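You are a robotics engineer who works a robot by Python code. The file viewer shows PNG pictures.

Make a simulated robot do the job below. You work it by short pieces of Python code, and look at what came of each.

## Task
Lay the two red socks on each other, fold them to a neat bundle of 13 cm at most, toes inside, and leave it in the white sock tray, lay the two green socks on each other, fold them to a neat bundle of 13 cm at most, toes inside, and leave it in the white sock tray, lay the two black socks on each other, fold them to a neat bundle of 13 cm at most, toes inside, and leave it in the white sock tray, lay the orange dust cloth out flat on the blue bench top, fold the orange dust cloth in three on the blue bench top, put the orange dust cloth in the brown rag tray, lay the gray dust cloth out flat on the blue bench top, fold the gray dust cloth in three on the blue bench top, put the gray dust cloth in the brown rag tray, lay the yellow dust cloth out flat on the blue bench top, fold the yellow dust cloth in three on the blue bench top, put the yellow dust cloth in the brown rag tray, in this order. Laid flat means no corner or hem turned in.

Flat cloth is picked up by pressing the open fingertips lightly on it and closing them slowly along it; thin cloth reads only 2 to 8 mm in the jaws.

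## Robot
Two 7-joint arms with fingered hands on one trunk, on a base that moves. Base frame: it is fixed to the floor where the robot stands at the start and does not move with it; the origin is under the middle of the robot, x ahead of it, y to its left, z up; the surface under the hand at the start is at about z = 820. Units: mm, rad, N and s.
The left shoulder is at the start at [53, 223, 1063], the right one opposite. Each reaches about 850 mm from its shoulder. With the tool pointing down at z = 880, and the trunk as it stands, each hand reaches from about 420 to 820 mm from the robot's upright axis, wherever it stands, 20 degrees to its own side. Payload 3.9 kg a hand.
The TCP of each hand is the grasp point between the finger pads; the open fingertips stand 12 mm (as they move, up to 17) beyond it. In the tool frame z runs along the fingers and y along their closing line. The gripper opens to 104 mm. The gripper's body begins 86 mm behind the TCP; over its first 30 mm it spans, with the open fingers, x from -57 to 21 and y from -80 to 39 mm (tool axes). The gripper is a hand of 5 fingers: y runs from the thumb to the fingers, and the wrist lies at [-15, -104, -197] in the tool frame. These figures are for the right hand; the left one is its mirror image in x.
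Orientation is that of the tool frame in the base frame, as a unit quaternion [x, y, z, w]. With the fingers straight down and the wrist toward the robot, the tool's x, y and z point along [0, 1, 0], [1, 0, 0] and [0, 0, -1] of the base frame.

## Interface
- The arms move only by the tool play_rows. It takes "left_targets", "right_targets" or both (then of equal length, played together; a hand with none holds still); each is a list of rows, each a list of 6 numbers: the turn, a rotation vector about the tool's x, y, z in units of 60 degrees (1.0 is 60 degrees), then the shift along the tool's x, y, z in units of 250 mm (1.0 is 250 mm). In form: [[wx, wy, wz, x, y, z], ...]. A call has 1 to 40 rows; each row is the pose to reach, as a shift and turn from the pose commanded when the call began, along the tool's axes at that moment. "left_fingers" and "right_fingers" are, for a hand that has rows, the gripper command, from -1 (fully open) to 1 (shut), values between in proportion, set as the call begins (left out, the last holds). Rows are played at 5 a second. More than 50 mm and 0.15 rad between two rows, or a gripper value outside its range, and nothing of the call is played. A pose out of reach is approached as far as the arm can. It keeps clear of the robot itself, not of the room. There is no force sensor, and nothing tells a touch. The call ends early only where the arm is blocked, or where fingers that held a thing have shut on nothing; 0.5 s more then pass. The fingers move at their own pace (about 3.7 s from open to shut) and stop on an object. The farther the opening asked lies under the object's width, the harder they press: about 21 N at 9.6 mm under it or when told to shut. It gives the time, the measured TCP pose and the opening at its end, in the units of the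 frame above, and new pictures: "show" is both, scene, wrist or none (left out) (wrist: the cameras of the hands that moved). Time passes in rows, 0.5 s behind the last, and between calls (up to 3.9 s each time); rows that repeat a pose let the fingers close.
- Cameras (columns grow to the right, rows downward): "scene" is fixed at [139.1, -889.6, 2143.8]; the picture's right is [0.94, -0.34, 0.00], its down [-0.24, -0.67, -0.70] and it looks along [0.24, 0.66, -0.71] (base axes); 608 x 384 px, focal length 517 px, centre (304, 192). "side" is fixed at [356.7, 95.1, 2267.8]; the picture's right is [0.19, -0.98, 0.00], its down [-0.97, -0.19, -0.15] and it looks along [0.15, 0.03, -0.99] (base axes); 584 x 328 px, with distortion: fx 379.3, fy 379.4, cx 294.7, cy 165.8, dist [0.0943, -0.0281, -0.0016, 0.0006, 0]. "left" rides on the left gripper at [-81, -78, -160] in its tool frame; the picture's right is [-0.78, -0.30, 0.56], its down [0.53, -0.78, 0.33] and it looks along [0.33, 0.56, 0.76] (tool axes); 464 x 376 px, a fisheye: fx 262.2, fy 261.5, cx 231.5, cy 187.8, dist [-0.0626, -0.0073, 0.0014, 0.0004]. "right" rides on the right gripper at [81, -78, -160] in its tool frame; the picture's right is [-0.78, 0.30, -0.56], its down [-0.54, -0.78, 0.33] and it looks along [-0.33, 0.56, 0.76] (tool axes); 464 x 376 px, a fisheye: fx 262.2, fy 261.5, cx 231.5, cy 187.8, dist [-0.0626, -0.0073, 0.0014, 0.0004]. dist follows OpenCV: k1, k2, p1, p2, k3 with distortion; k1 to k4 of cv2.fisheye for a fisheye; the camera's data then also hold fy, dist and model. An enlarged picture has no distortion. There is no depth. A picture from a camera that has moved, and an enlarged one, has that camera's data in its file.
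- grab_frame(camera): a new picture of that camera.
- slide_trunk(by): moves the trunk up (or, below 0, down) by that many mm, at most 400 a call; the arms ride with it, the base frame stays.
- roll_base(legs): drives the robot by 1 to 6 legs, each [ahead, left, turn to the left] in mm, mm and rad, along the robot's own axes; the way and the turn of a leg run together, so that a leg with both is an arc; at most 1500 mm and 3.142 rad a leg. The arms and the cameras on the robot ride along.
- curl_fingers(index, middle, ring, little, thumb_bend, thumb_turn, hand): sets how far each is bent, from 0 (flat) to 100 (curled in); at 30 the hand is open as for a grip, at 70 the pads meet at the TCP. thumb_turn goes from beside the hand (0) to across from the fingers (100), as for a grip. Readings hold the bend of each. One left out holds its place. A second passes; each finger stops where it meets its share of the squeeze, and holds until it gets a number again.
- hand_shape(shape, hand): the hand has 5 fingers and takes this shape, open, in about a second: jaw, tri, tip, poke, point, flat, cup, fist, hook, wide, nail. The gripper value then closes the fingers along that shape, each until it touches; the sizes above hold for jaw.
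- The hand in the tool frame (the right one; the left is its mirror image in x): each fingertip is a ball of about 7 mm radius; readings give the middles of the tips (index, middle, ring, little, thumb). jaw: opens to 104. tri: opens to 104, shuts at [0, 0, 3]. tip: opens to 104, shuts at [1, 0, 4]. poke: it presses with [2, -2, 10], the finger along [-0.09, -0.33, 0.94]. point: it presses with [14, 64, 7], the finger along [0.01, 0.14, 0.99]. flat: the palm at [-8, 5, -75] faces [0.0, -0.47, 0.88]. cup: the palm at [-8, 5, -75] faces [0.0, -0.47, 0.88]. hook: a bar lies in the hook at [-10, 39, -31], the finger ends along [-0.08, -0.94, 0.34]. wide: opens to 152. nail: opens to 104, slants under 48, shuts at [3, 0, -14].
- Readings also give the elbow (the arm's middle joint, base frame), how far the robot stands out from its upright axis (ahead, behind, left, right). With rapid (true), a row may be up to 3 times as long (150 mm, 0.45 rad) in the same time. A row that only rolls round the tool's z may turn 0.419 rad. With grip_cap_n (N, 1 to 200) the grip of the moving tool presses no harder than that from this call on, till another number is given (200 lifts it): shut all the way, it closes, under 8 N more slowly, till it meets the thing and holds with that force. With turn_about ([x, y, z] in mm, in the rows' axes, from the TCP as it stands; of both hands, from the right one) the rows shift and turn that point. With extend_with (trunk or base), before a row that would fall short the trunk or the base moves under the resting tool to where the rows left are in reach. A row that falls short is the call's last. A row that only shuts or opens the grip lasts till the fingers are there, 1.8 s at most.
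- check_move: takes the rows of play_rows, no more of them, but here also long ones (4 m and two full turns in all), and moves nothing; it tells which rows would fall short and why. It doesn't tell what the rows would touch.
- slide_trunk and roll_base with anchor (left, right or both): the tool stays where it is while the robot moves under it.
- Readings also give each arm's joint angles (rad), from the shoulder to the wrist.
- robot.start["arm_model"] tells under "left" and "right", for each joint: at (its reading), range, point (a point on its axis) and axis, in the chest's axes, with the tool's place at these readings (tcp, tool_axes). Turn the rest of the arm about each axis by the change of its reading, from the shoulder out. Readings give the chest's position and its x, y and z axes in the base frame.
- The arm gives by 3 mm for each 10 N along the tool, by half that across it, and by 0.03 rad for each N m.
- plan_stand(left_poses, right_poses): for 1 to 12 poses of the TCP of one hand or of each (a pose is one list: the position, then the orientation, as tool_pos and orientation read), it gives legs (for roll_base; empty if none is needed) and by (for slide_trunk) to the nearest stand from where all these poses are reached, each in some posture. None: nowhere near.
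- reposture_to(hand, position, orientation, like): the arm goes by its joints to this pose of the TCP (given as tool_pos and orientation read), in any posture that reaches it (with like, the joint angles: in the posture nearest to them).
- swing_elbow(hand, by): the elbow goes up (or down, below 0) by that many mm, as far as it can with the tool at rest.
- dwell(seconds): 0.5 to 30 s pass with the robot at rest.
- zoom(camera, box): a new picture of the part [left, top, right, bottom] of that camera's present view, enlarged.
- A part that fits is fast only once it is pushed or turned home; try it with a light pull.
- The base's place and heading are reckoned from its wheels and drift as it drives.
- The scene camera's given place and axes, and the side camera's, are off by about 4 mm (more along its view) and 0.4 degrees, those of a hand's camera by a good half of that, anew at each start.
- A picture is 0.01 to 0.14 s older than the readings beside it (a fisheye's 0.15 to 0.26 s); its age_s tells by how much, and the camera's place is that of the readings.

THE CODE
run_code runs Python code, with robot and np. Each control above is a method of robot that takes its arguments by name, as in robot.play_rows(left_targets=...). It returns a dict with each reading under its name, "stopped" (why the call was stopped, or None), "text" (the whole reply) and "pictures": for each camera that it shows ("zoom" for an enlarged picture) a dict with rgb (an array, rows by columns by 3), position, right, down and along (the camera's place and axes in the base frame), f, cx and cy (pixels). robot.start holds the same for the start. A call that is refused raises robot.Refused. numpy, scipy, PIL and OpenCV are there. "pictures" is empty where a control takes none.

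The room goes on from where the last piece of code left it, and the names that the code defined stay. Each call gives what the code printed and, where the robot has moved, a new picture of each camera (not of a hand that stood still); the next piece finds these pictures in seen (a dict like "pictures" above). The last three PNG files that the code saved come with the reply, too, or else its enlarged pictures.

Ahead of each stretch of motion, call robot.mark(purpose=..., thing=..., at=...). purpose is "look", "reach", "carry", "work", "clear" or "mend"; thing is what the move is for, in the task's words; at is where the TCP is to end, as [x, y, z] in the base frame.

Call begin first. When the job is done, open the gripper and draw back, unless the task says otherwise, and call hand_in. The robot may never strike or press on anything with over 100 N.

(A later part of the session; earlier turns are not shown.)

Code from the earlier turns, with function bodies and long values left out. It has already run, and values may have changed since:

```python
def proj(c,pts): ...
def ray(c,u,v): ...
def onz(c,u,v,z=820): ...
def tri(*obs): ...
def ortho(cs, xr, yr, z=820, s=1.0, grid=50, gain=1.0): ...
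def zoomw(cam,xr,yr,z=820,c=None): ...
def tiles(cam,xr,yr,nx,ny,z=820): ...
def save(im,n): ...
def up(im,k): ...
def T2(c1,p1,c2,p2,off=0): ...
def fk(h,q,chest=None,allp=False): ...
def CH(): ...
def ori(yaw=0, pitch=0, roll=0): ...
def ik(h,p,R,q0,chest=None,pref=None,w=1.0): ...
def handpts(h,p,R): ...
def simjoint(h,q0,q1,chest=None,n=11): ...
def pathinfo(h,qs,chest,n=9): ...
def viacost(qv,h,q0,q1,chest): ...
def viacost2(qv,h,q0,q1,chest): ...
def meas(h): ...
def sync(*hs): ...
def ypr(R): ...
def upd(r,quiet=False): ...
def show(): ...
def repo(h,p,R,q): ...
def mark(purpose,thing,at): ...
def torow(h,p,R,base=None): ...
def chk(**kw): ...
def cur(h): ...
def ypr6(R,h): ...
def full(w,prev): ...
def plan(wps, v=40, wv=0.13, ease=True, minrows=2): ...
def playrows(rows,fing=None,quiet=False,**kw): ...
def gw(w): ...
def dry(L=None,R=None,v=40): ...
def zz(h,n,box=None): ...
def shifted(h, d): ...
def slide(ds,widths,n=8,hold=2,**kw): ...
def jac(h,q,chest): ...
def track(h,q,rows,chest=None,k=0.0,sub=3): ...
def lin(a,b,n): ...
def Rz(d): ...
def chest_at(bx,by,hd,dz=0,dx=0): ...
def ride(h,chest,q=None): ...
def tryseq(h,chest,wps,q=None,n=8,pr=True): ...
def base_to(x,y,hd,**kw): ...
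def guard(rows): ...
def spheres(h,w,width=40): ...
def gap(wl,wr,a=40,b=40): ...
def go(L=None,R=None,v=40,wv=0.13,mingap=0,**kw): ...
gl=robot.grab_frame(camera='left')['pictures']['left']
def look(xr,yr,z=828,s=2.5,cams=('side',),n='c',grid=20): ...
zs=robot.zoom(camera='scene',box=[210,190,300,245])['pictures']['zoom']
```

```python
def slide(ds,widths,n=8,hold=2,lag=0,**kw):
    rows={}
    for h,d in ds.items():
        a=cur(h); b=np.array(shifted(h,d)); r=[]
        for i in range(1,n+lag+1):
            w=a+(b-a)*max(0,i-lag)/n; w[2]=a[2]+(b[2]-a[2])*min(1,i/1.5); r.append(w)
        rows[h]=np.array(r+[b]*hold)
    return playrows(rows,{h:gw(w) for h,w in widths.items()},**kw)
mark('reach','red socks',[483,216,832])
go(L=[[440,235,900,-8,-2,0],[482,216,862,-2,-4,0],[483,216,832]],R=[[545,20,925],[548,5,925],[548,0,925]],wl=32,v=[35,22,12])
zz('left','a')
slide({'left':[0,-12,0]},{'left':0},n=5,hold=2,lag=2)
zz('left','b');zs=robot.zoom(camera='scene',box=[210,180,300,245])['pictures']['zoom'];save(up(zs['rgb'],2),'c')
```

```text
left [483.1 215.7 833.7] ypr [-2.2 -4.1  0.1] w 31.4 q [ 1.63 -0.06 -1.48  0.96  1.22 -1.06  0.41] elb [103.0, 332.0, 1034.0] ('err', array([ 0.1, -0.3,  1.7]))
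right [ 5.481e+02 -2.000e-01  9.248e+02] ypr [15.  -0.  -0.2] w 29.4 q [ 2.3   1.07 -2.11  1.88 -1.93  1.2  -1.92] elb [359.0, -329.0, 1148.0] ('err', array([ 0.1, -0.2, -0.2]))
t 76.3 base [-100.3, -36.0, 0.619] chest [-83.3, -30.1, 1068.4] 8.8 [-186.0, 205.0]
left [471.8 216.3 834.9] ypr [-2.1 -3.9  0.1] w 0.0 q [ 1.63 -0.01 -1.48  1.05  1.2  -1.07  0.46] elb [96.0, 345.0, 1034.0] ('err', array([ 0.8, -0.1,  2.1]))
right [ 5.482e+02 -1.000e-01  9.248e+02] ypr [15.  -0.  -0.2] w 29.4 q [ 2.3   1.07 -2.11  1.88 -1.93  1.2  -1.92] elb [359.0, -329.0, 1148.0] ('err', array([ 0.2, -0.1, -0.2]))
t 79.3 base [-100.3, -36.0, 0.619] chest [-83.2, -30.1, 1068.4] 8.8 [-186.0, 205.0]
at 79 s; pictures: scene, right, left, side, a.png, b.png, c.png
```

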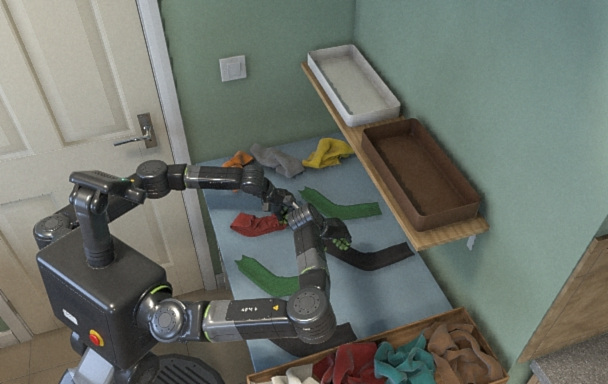

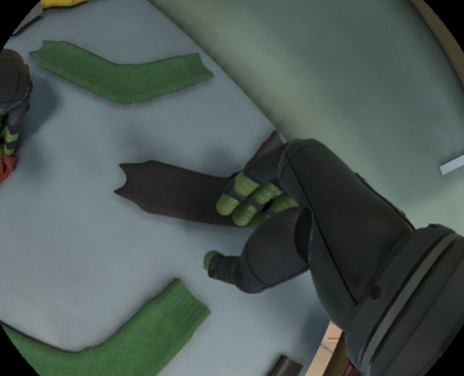

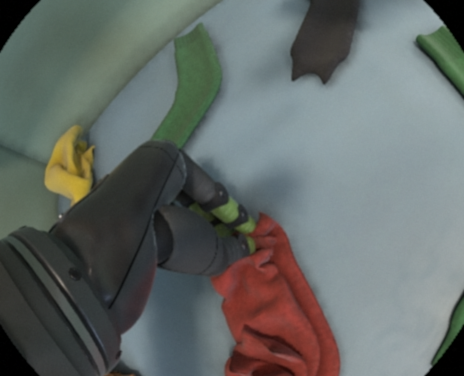

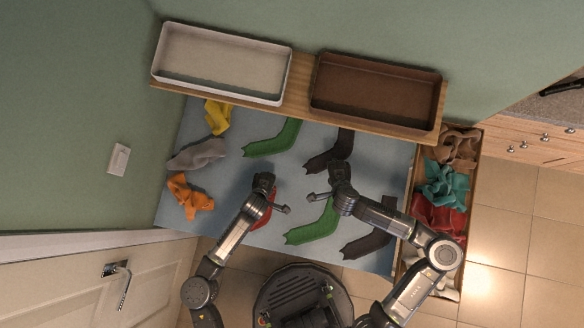

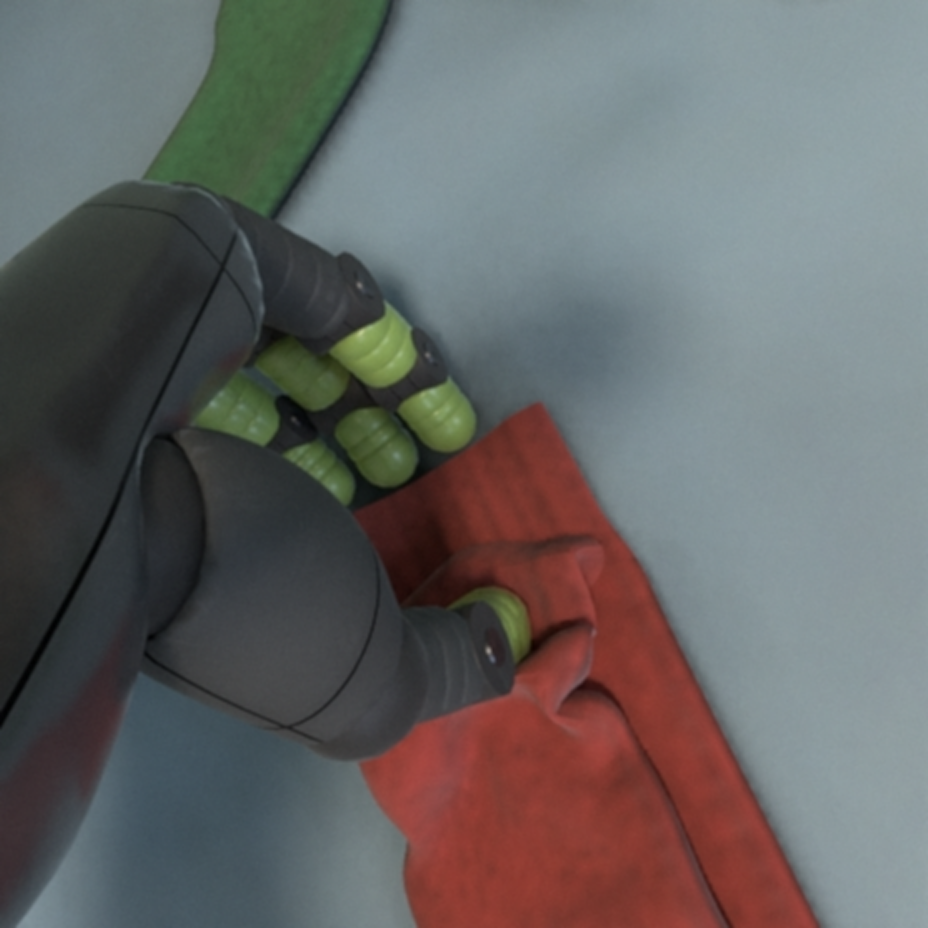

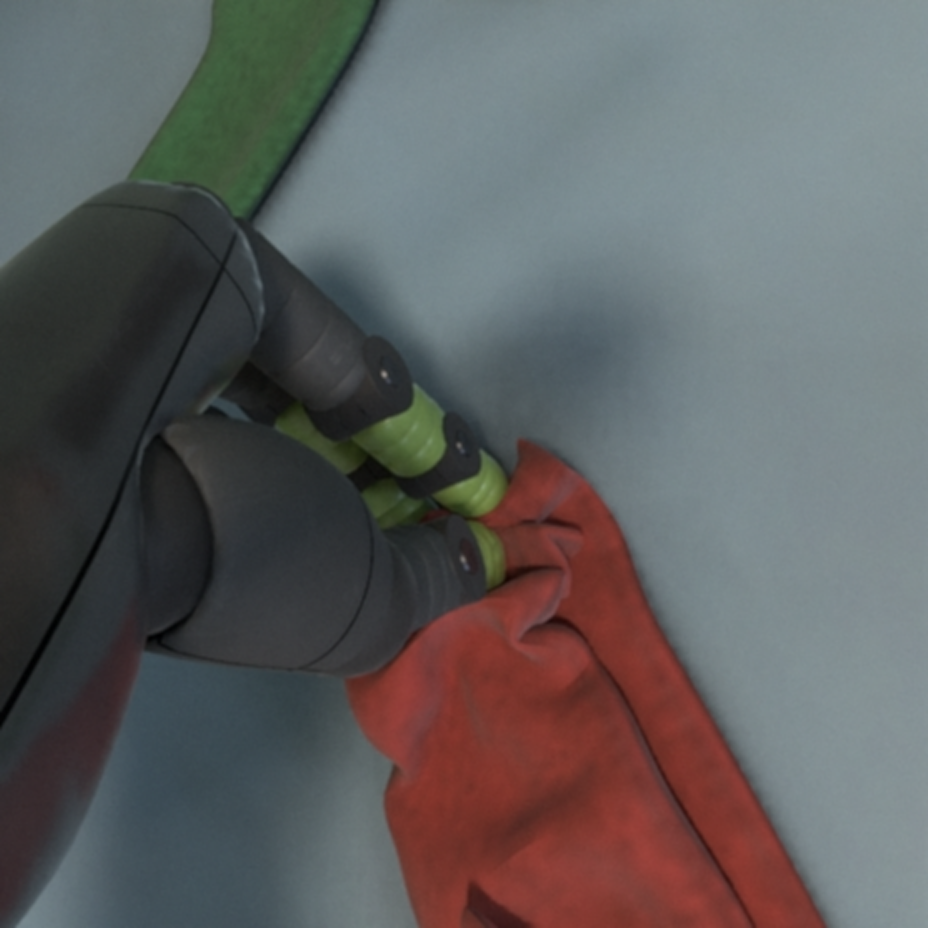

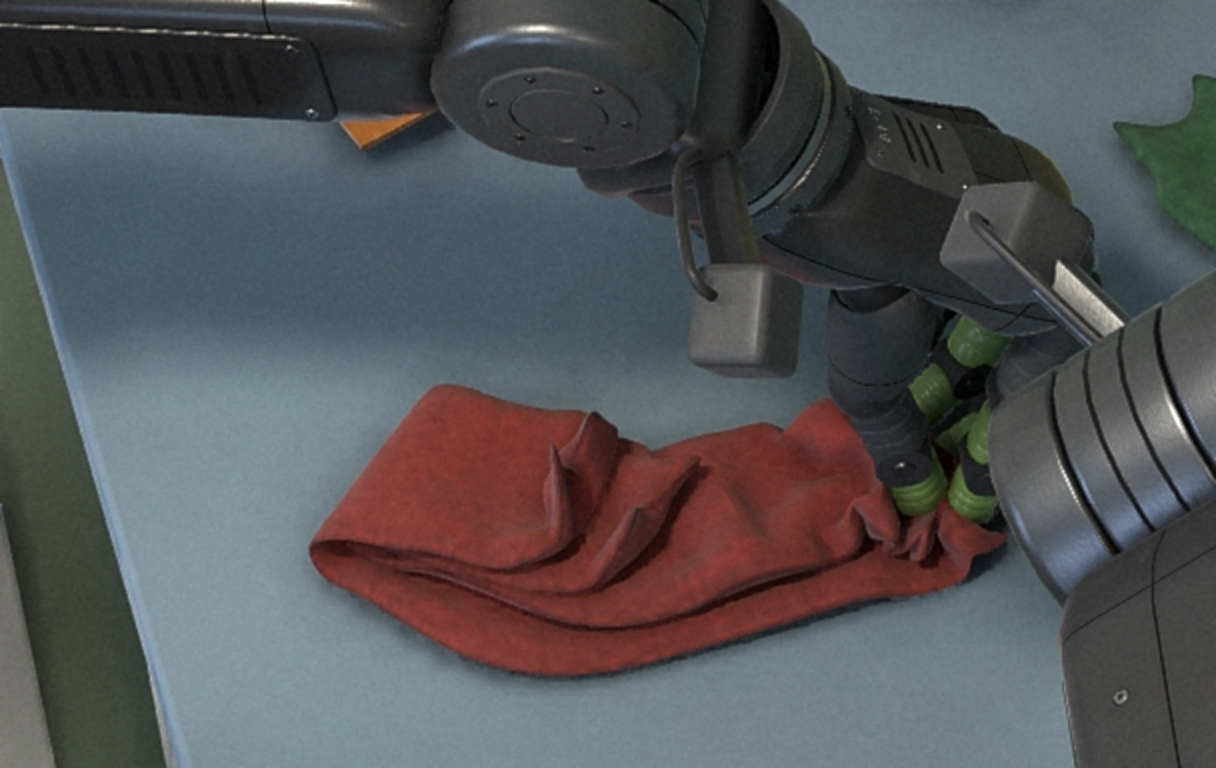

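```python
mark('work','red socks',[359,249,858])
go(L=[[464,217,860,-3,0,0],[442,221,887,-9,8,0]],v=14)
zz('left','b');zs=robot.zoom(camera='scene',box=[210,180,300,245])['pictures']['zoom'];save(up(zs['rgb'],2),'c')
```

```text
left [441.8 220.9 887.1] ypr [-9.   7.7 -0.1] w 0.0 q [ 1.65  0.22 -1.44  1.43  1.12 -0.96  0.52] elb [50.0, 405.0, 1042.0] ('err', array([-0.2, -0.1,  0.1]))
right [ 5.484e+02 -1.000e-01  9.246e+02] ypr [15.  -0.  -0.2] w 29.4 q [ 2.3   1.07 -2.11  1.87 -1.93  1.2  -1.92] elb [359.0, -330.0, 1148.0] ('err', array([ 0.4, -0.1, -0.4]))
t 81.2 base [-100.3, -36.0, 0.619] chest [-83.2, -29.8, 1068.7] 8.8 [-186.0, 205.0]
at 81 s; pictures: scene, left, side, b.png, c.png
```

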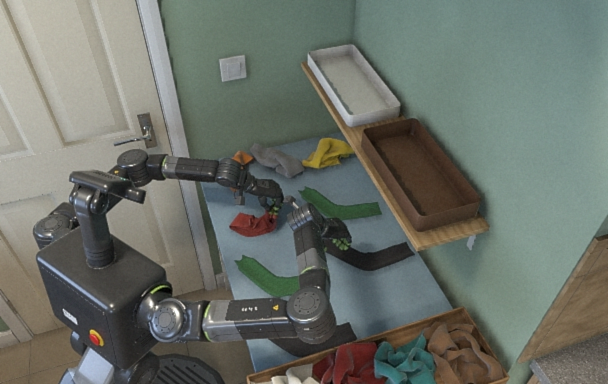

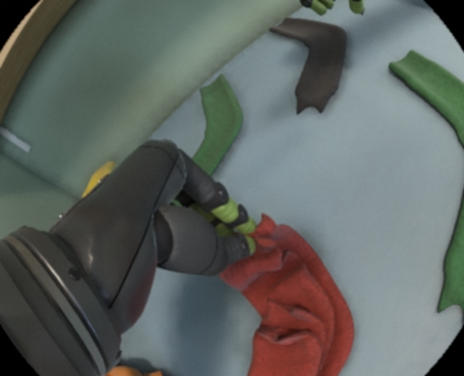

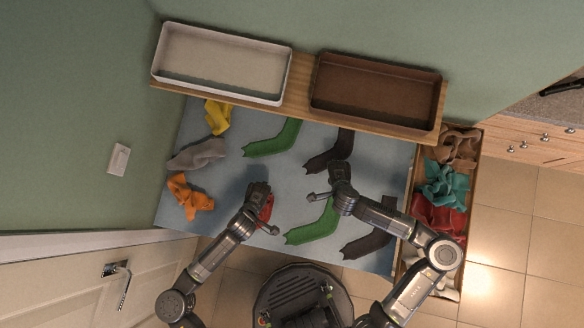

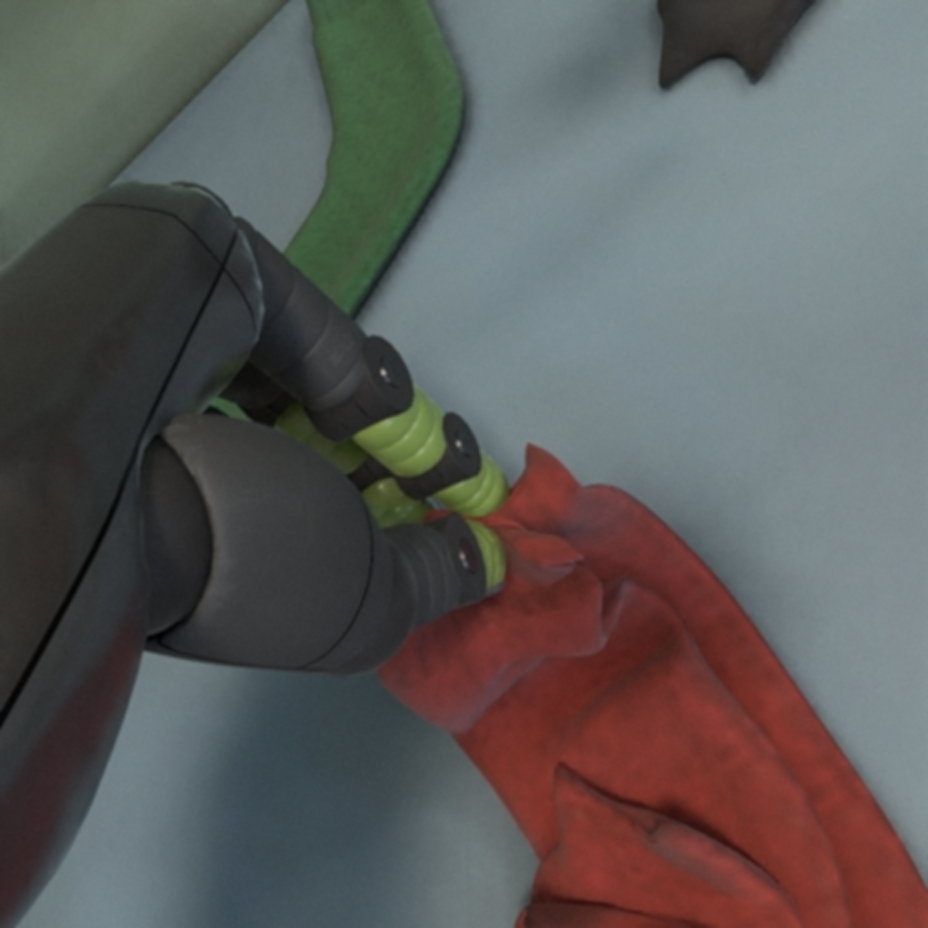

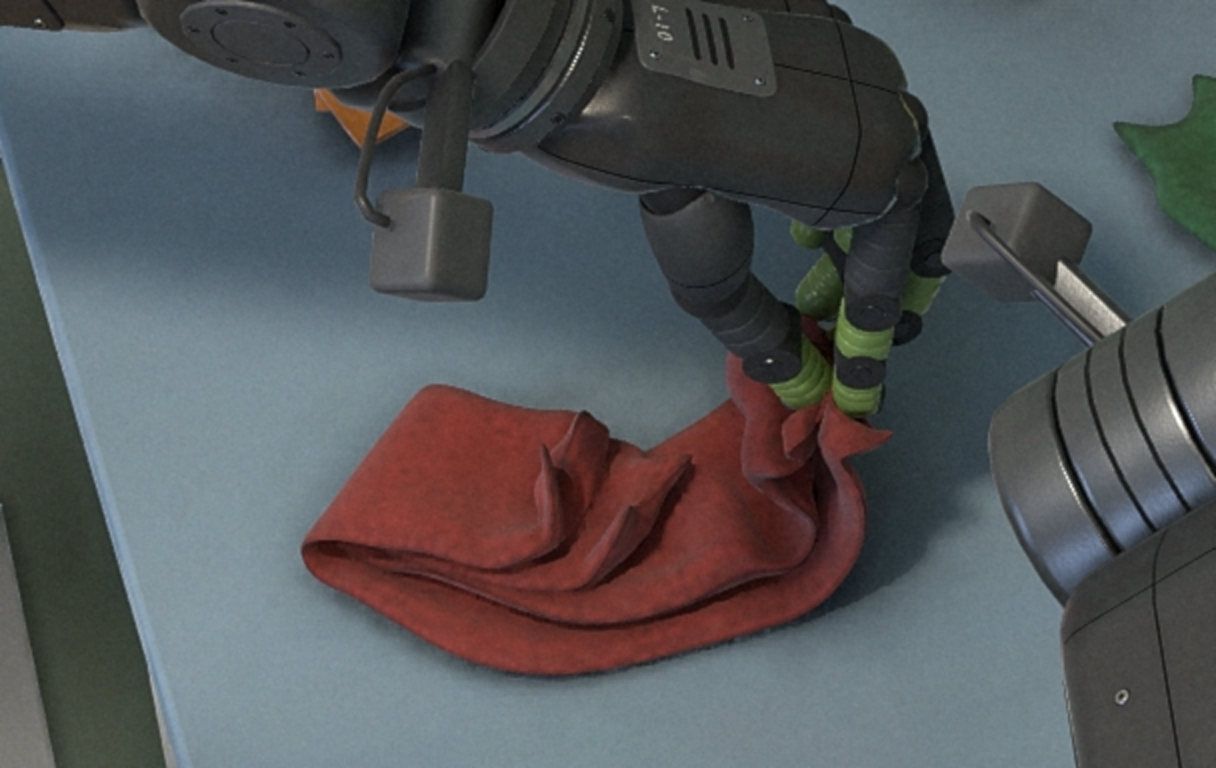

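```python
go(L=[[405,229,900,-18,18,0],[368,246,886,-28,27,0],[347,259,860,-33,30,0]],v=15)
zz('left','b',[150,110,370,330]);zs=robot.zoom(camera='scene',box=[210,180,300,245])['pictures']['zoom'];save(up(zs['rgb'],2),'a')
look((260,460),(160,330),cams=('side','scene'),z=830,s=3)
```

```text
left [345.9 259.6 860.1] ypr [-32.8  29.7   0.2] w 0.0 q [ 1.38  0.69 -1.37  1.76  1.63 -0.46 -0.35] elb [-91.0, 479.0, 978.0] ('err', array([-1.1,  0.6,  0.1]))
right [5.481e+02 1.000e-01 9.248e+02] ypr [15.  -0.  -0.2] w 29.4 q [ 2.3   1.07 -2.11  1.87 -1.93  1.2  -1.92] elb [359.0, -330.0, 1147.0] ('err', array([ 0.1,  0.1, -0.2]))
t 83.9 base [-100.3, -36.0, 0.619] chest [-83.8, -29.0, 1067.6] 8.8 [-186.0, 205.0]
at 84 s; pictures: scene, left, side, b.png, a.png, c.png
```

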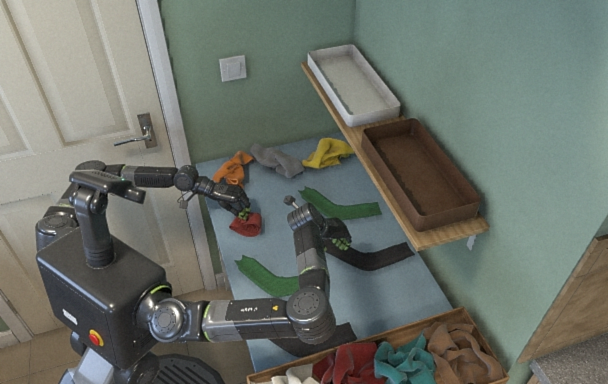

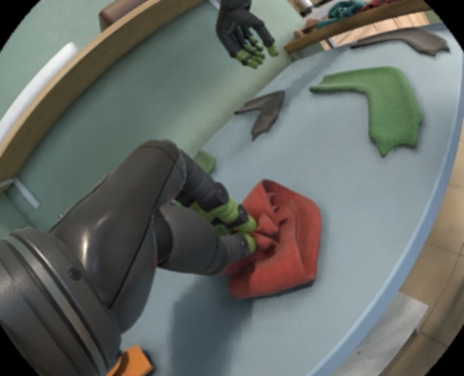

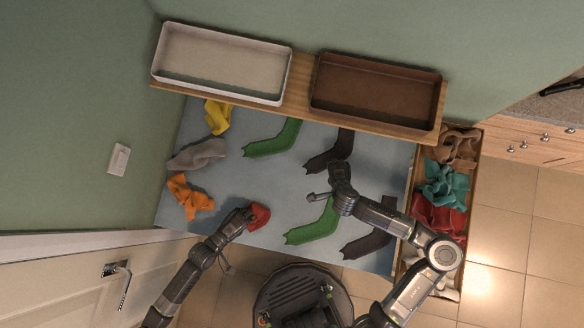

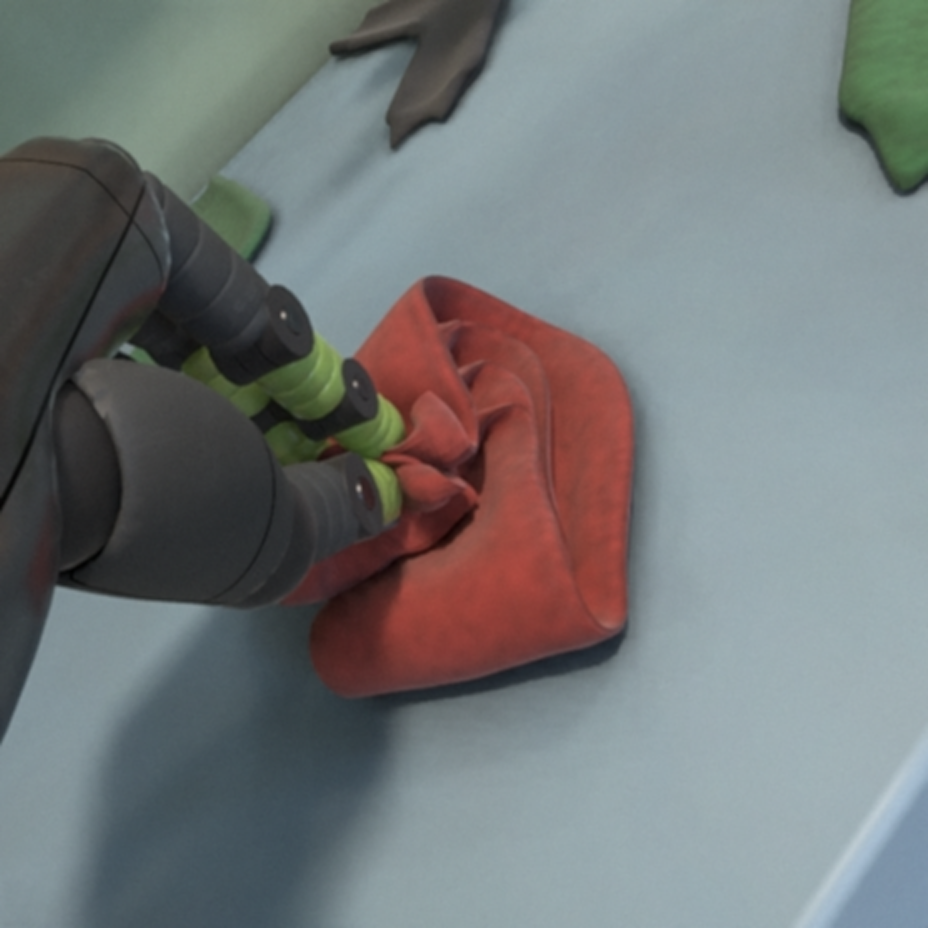

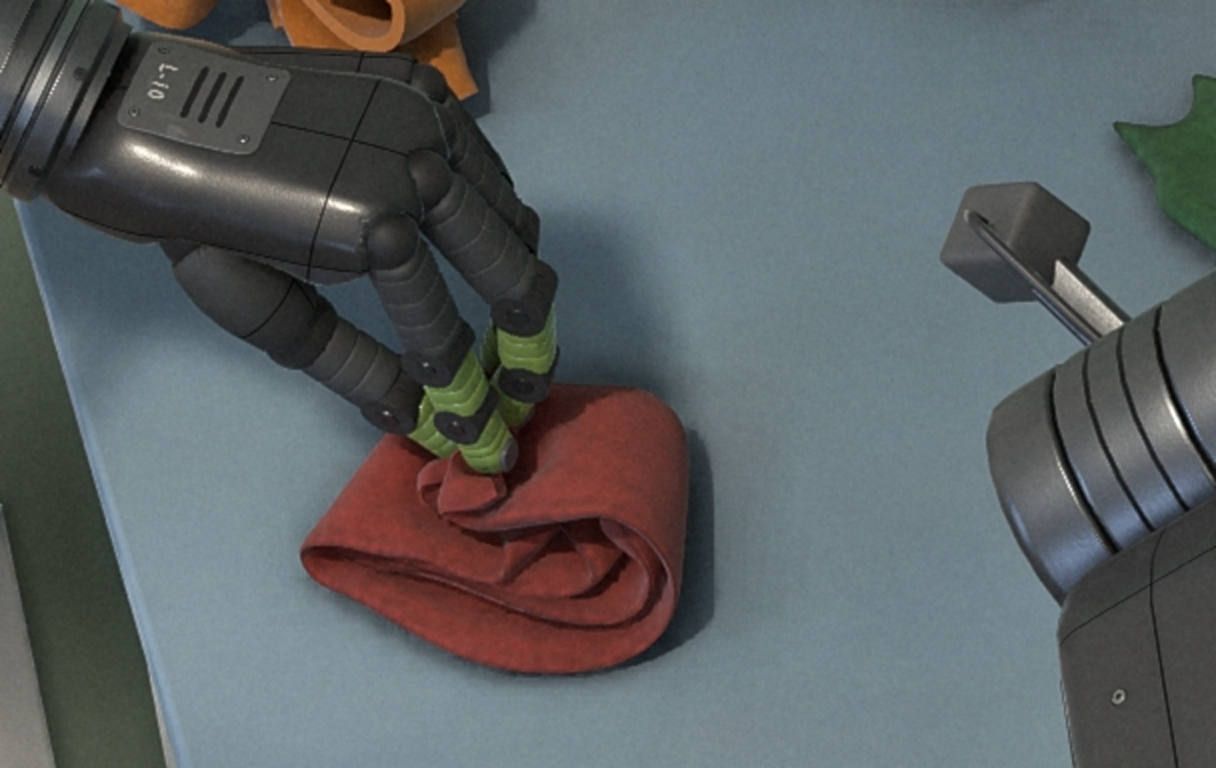

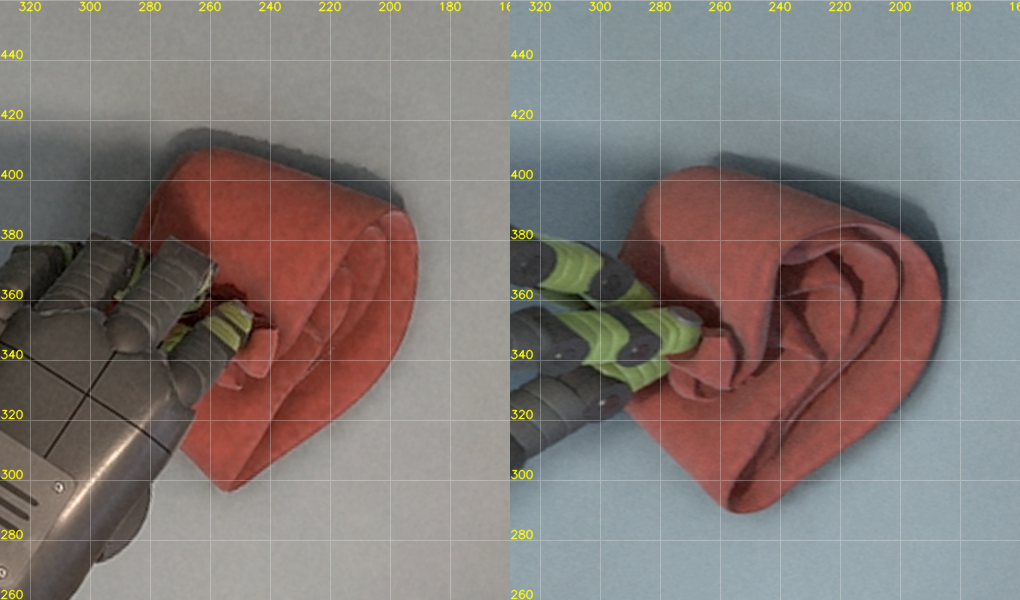

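```python
go(L=[[340,257,854]],v=6,quiet=True)
slide({'left':[0,0,0]},{'left':20},n=1,hold=2,quiet=True)
mark('clear','red socks',[320,270,905])
go(L=[[328,265,870,-33,26,0],[318,272,905,-30,10,0]],v=[12,20])
zz('left','b',[150,110,370,330]);zs=robot.zoom(camera='scene',box=[210,180,300,245])['pictures']['zoom'];save(up(zs['rgb'],2),'a')
look((260,460),(160,330),cams=('side','left'),z=835,s=3)
```

```text
left [318.1 272.4 905. ] ypr [-29.8  10.    0.1] w 20.5 q [ 1.68  0.66 -1.45  1.79  1.56 -0.85 -0.01] elb [-69.0, 482.0, 1053.0] ('err', array([0.1, 0.4, 0. ]))
right [ 5.484e+02 -1.000e-01  9.245e+02] ypr [15.  -0.  -0.2] w 29.4 q [ 2.3   1.07 -2.11  1.87 -1.93  1.2  -1.92] elb [359.0, -330.0, 1148.0] ('err', array([ 0.4, -0.1, -0.5]))
t 88.0 base [-100.3, -36.0, 0.619] chest [-83.6, -29.4, 1068.1] 8.8 [-186.0, 205.0]
at 88 s; pictures: scene, left, side, b.png, a.png, c.png
```

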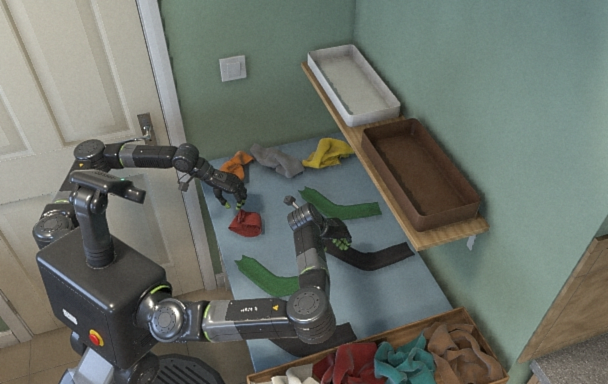

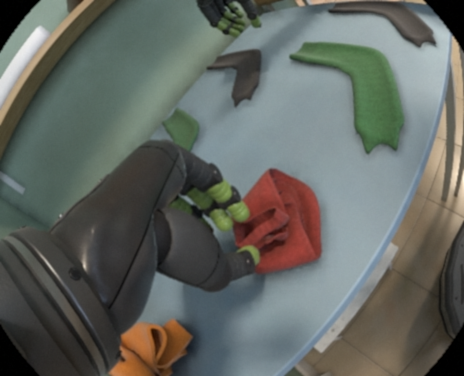

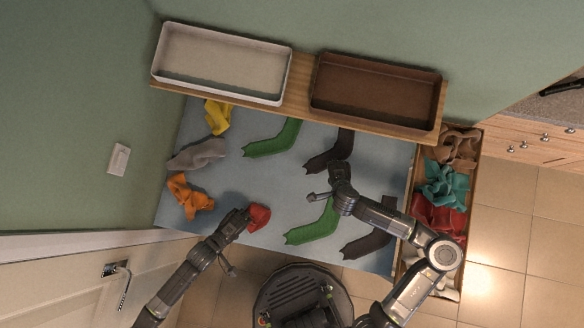

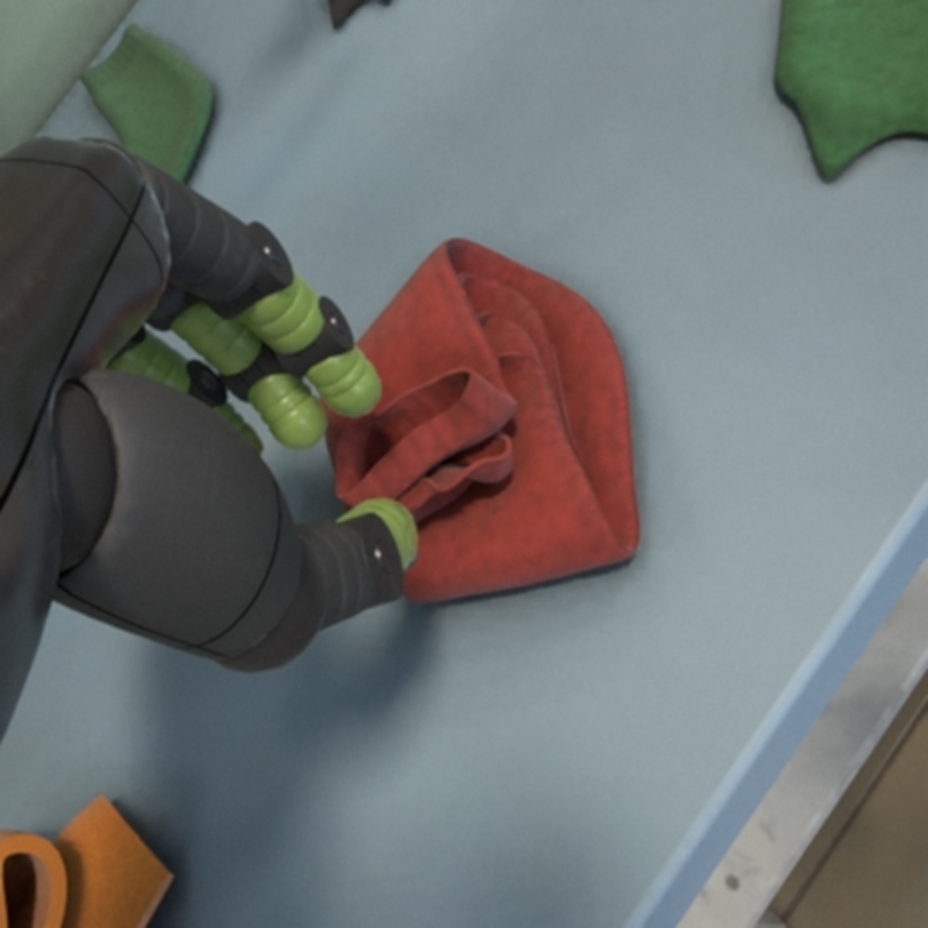

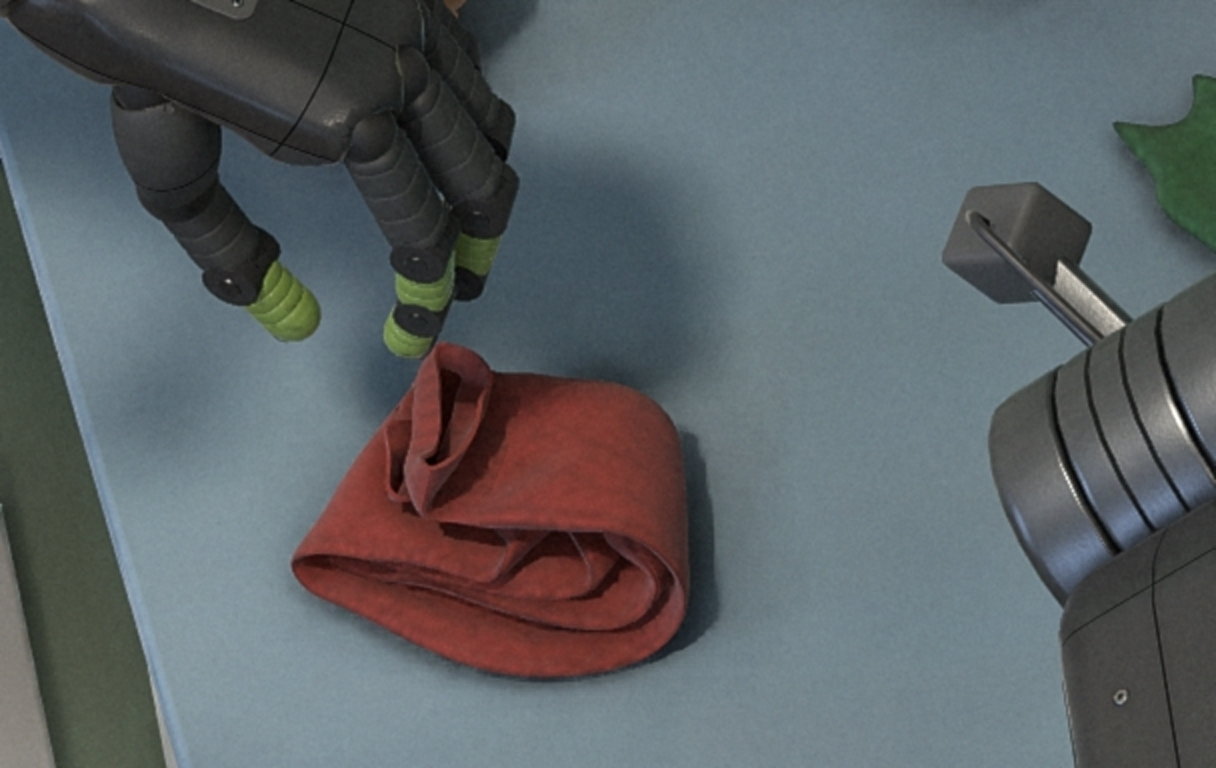

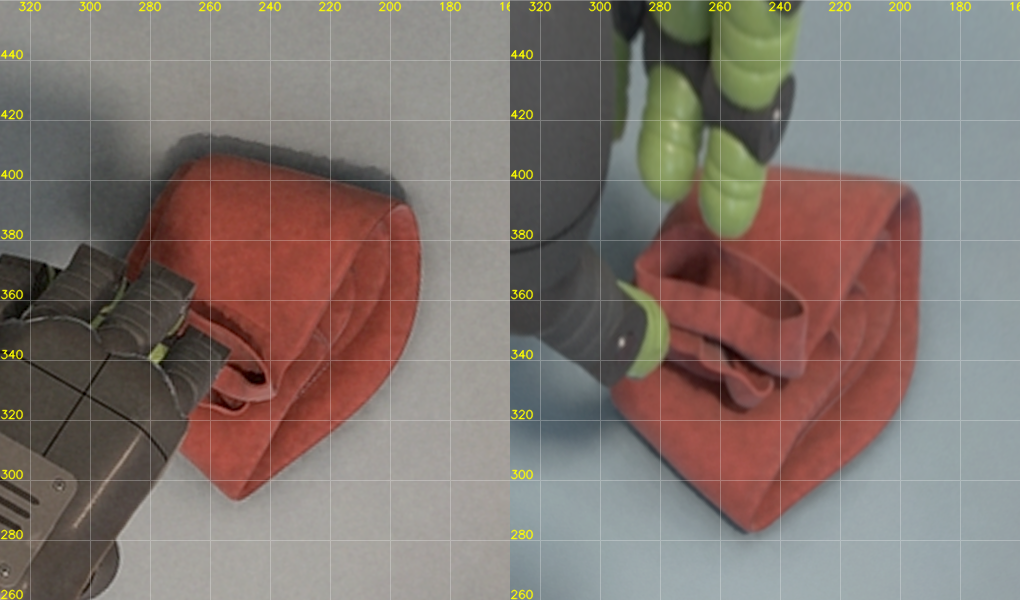

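```python
g2=robot.grab_frame(camera='left')['pictures']['left']
save(np.hstack([up(gl['rgb'],2)[100:,400:],up(g2['rgb'],2)[100:,400:]]),'a')
for zt_ in (150,250,350):
    print(zt_, onz(gl,360,181,zt_).round(), onz(g2,399,246,zt_).round())
print(tri((gl,360,181),(g2,399,246)))
```

```text
150 [362.  47. 150.] [342.  57. 150.]
250 [336.  78. 250.] [325.  79. 250.]
350 [310. 108. 350.] [308. 101. 350.]
(array([314.7,  97.3, 322.1]), [3.4, 3.4])
at 88 s; pictures: a.png
```

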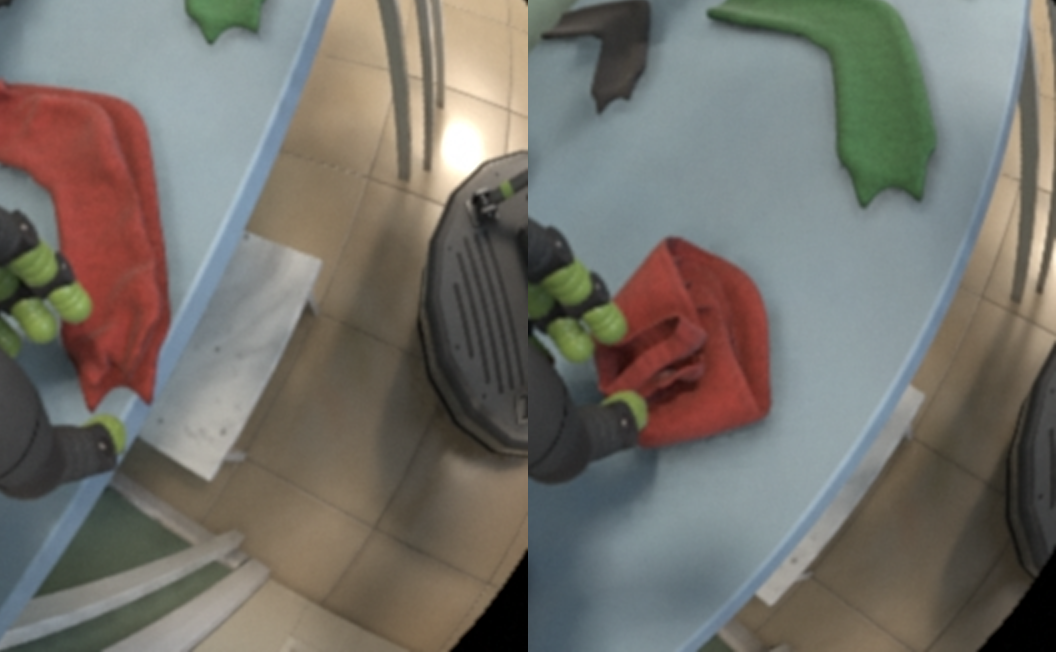

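```python
mark('work','red socks',[322,272,848])
go(L=[[355,247,890,-33,0,0],[364,241,857],[342,255,851],[318,270,847],[312,274,880]],wl=0,v=[25,16,10,10,16],quiet=True)
mark('reach','red socks',[362,241,870])
go(L=[[335,255,905,10,0,0],[358,241,895,57,0,0]],wl=104,v=25)
zz('left','b',[130,110,370,350]);zs=robot.zoom(camera='scene',box=[210,180,300,245])['pictures']['zoom'];save(up(zs['rgb'],2),'a')
look((260,460),(160,330),cams=('side','left'),z=835,s=3)
```

```text
left [358.1 240.9 895.6] ypr [57.   0.1 -0.2] w 96.7 q [ 1.86  0.11 -1.64  1.6   1.08 -1.69  1.83] elb [72.0, 377.0, 1108.0] ('err', array([ 0.1, -0.1,  0.6]))
right [ 5.484e+02 -1.000e-01  9.247e+02] ypr [15.  -0.  -0.2] w 29.4 q [ 2.3   1.07 -2.11  1.88 -1.93  1.2  -1.92] elb [359.0, -329.0, 1148.0] ('err', array([ 0.4, -0.1, -0.3]))
t 94.6 base [-100.3, -36.0, 0.619] chest [-83.0, -30.0, 1068.1] 8.8 [-186.0, 205.0]
at 96 s; pictures: scene, left, side, b.png, a.png, c.png
```

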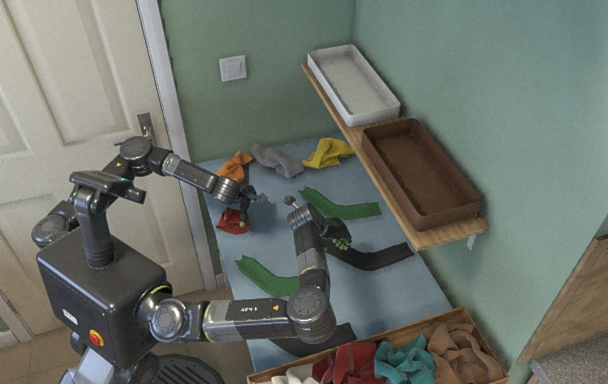

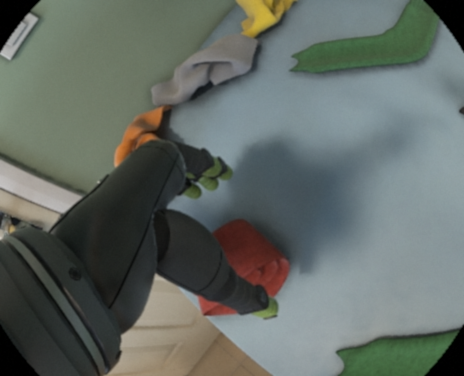

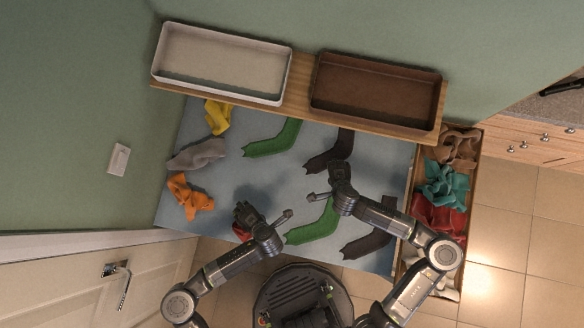

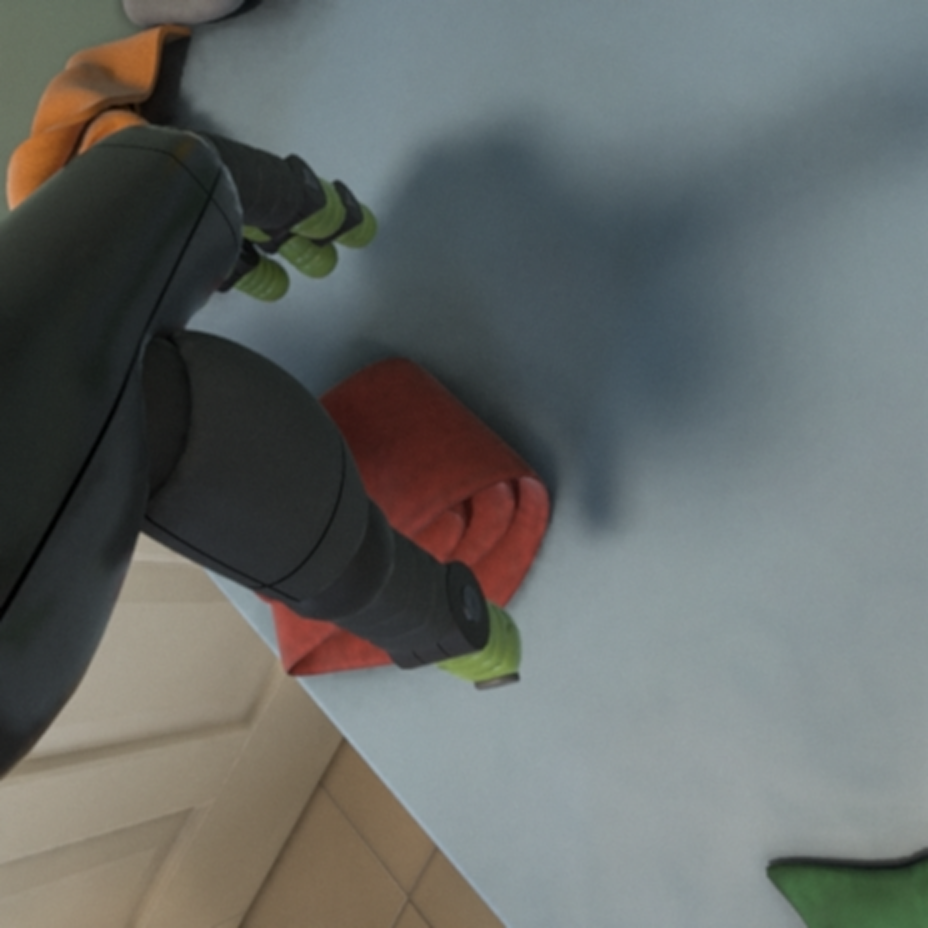

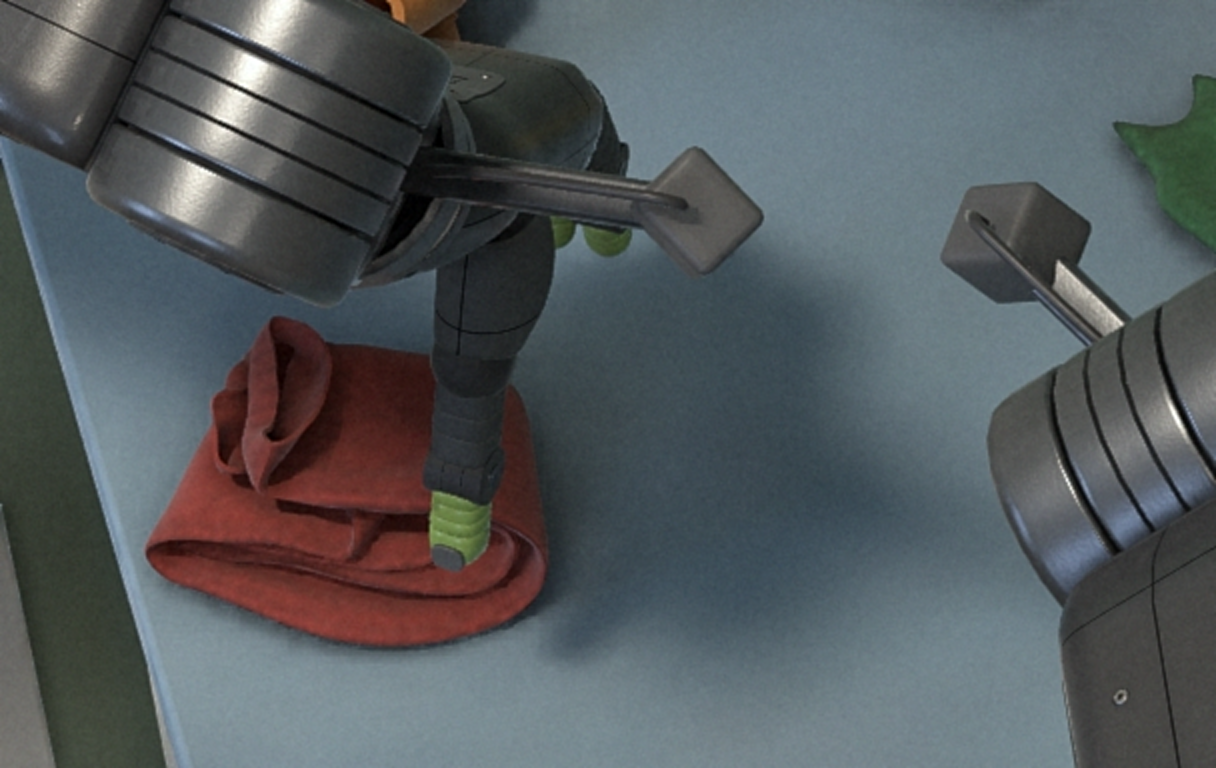

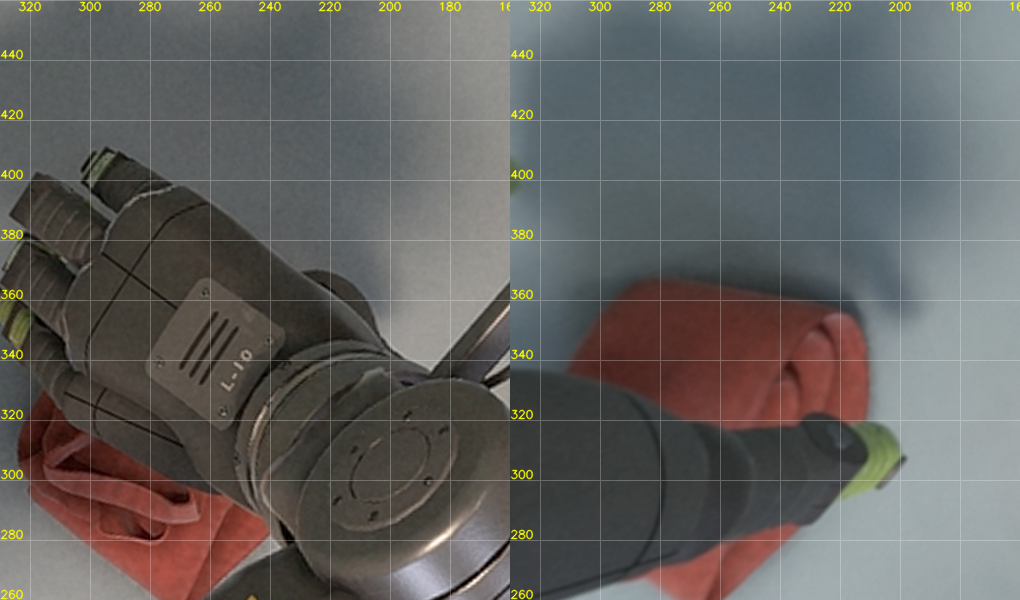

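```python
mark('reach','red socks',[321,257,833])
go(L=[[324,256,880,60,0,0],[321,257,833]],v=[20,14],quiet=True)
slide({'left':[0,0,0]},{'left':40},n=1,hold=8,grip_cap_n=4)
zz('left','b',[130,110,370,350]);zs=robot.zoom(camera='scene',box=[200,180,290,245])['pictures']['zoom'];save(up(zs['rgb'],2),'a')
```

```text
left [320.6 257.3 833.3] ypr [60.1  0.3 -0.1] w 32.0 q [ 1.78  0.2  -1.74  1.74  1.   -1.67  1.99] elb [56.0, 399.0, 1080.0] ('err', array([-0.4,  0.3,  0.3]))
right [548.2   0.  924.7] ypr [15.  -0.  -0.2] w 29.4 q [ 2.3   1.07 -2.11  1.87 -1.93  1.2  -1.92] elb [359.0, -329.0, 1149.0] ('err', array([ 0.2,  0. , -0.3]))
t 101.9 base [-100.3, -36.0, 0.619] chest [-83.6, -30.0, 1069.0] 8.7 [-186.0, 205.0]
at 102 s; pictures: scene, left, side, b.png, a.png
```

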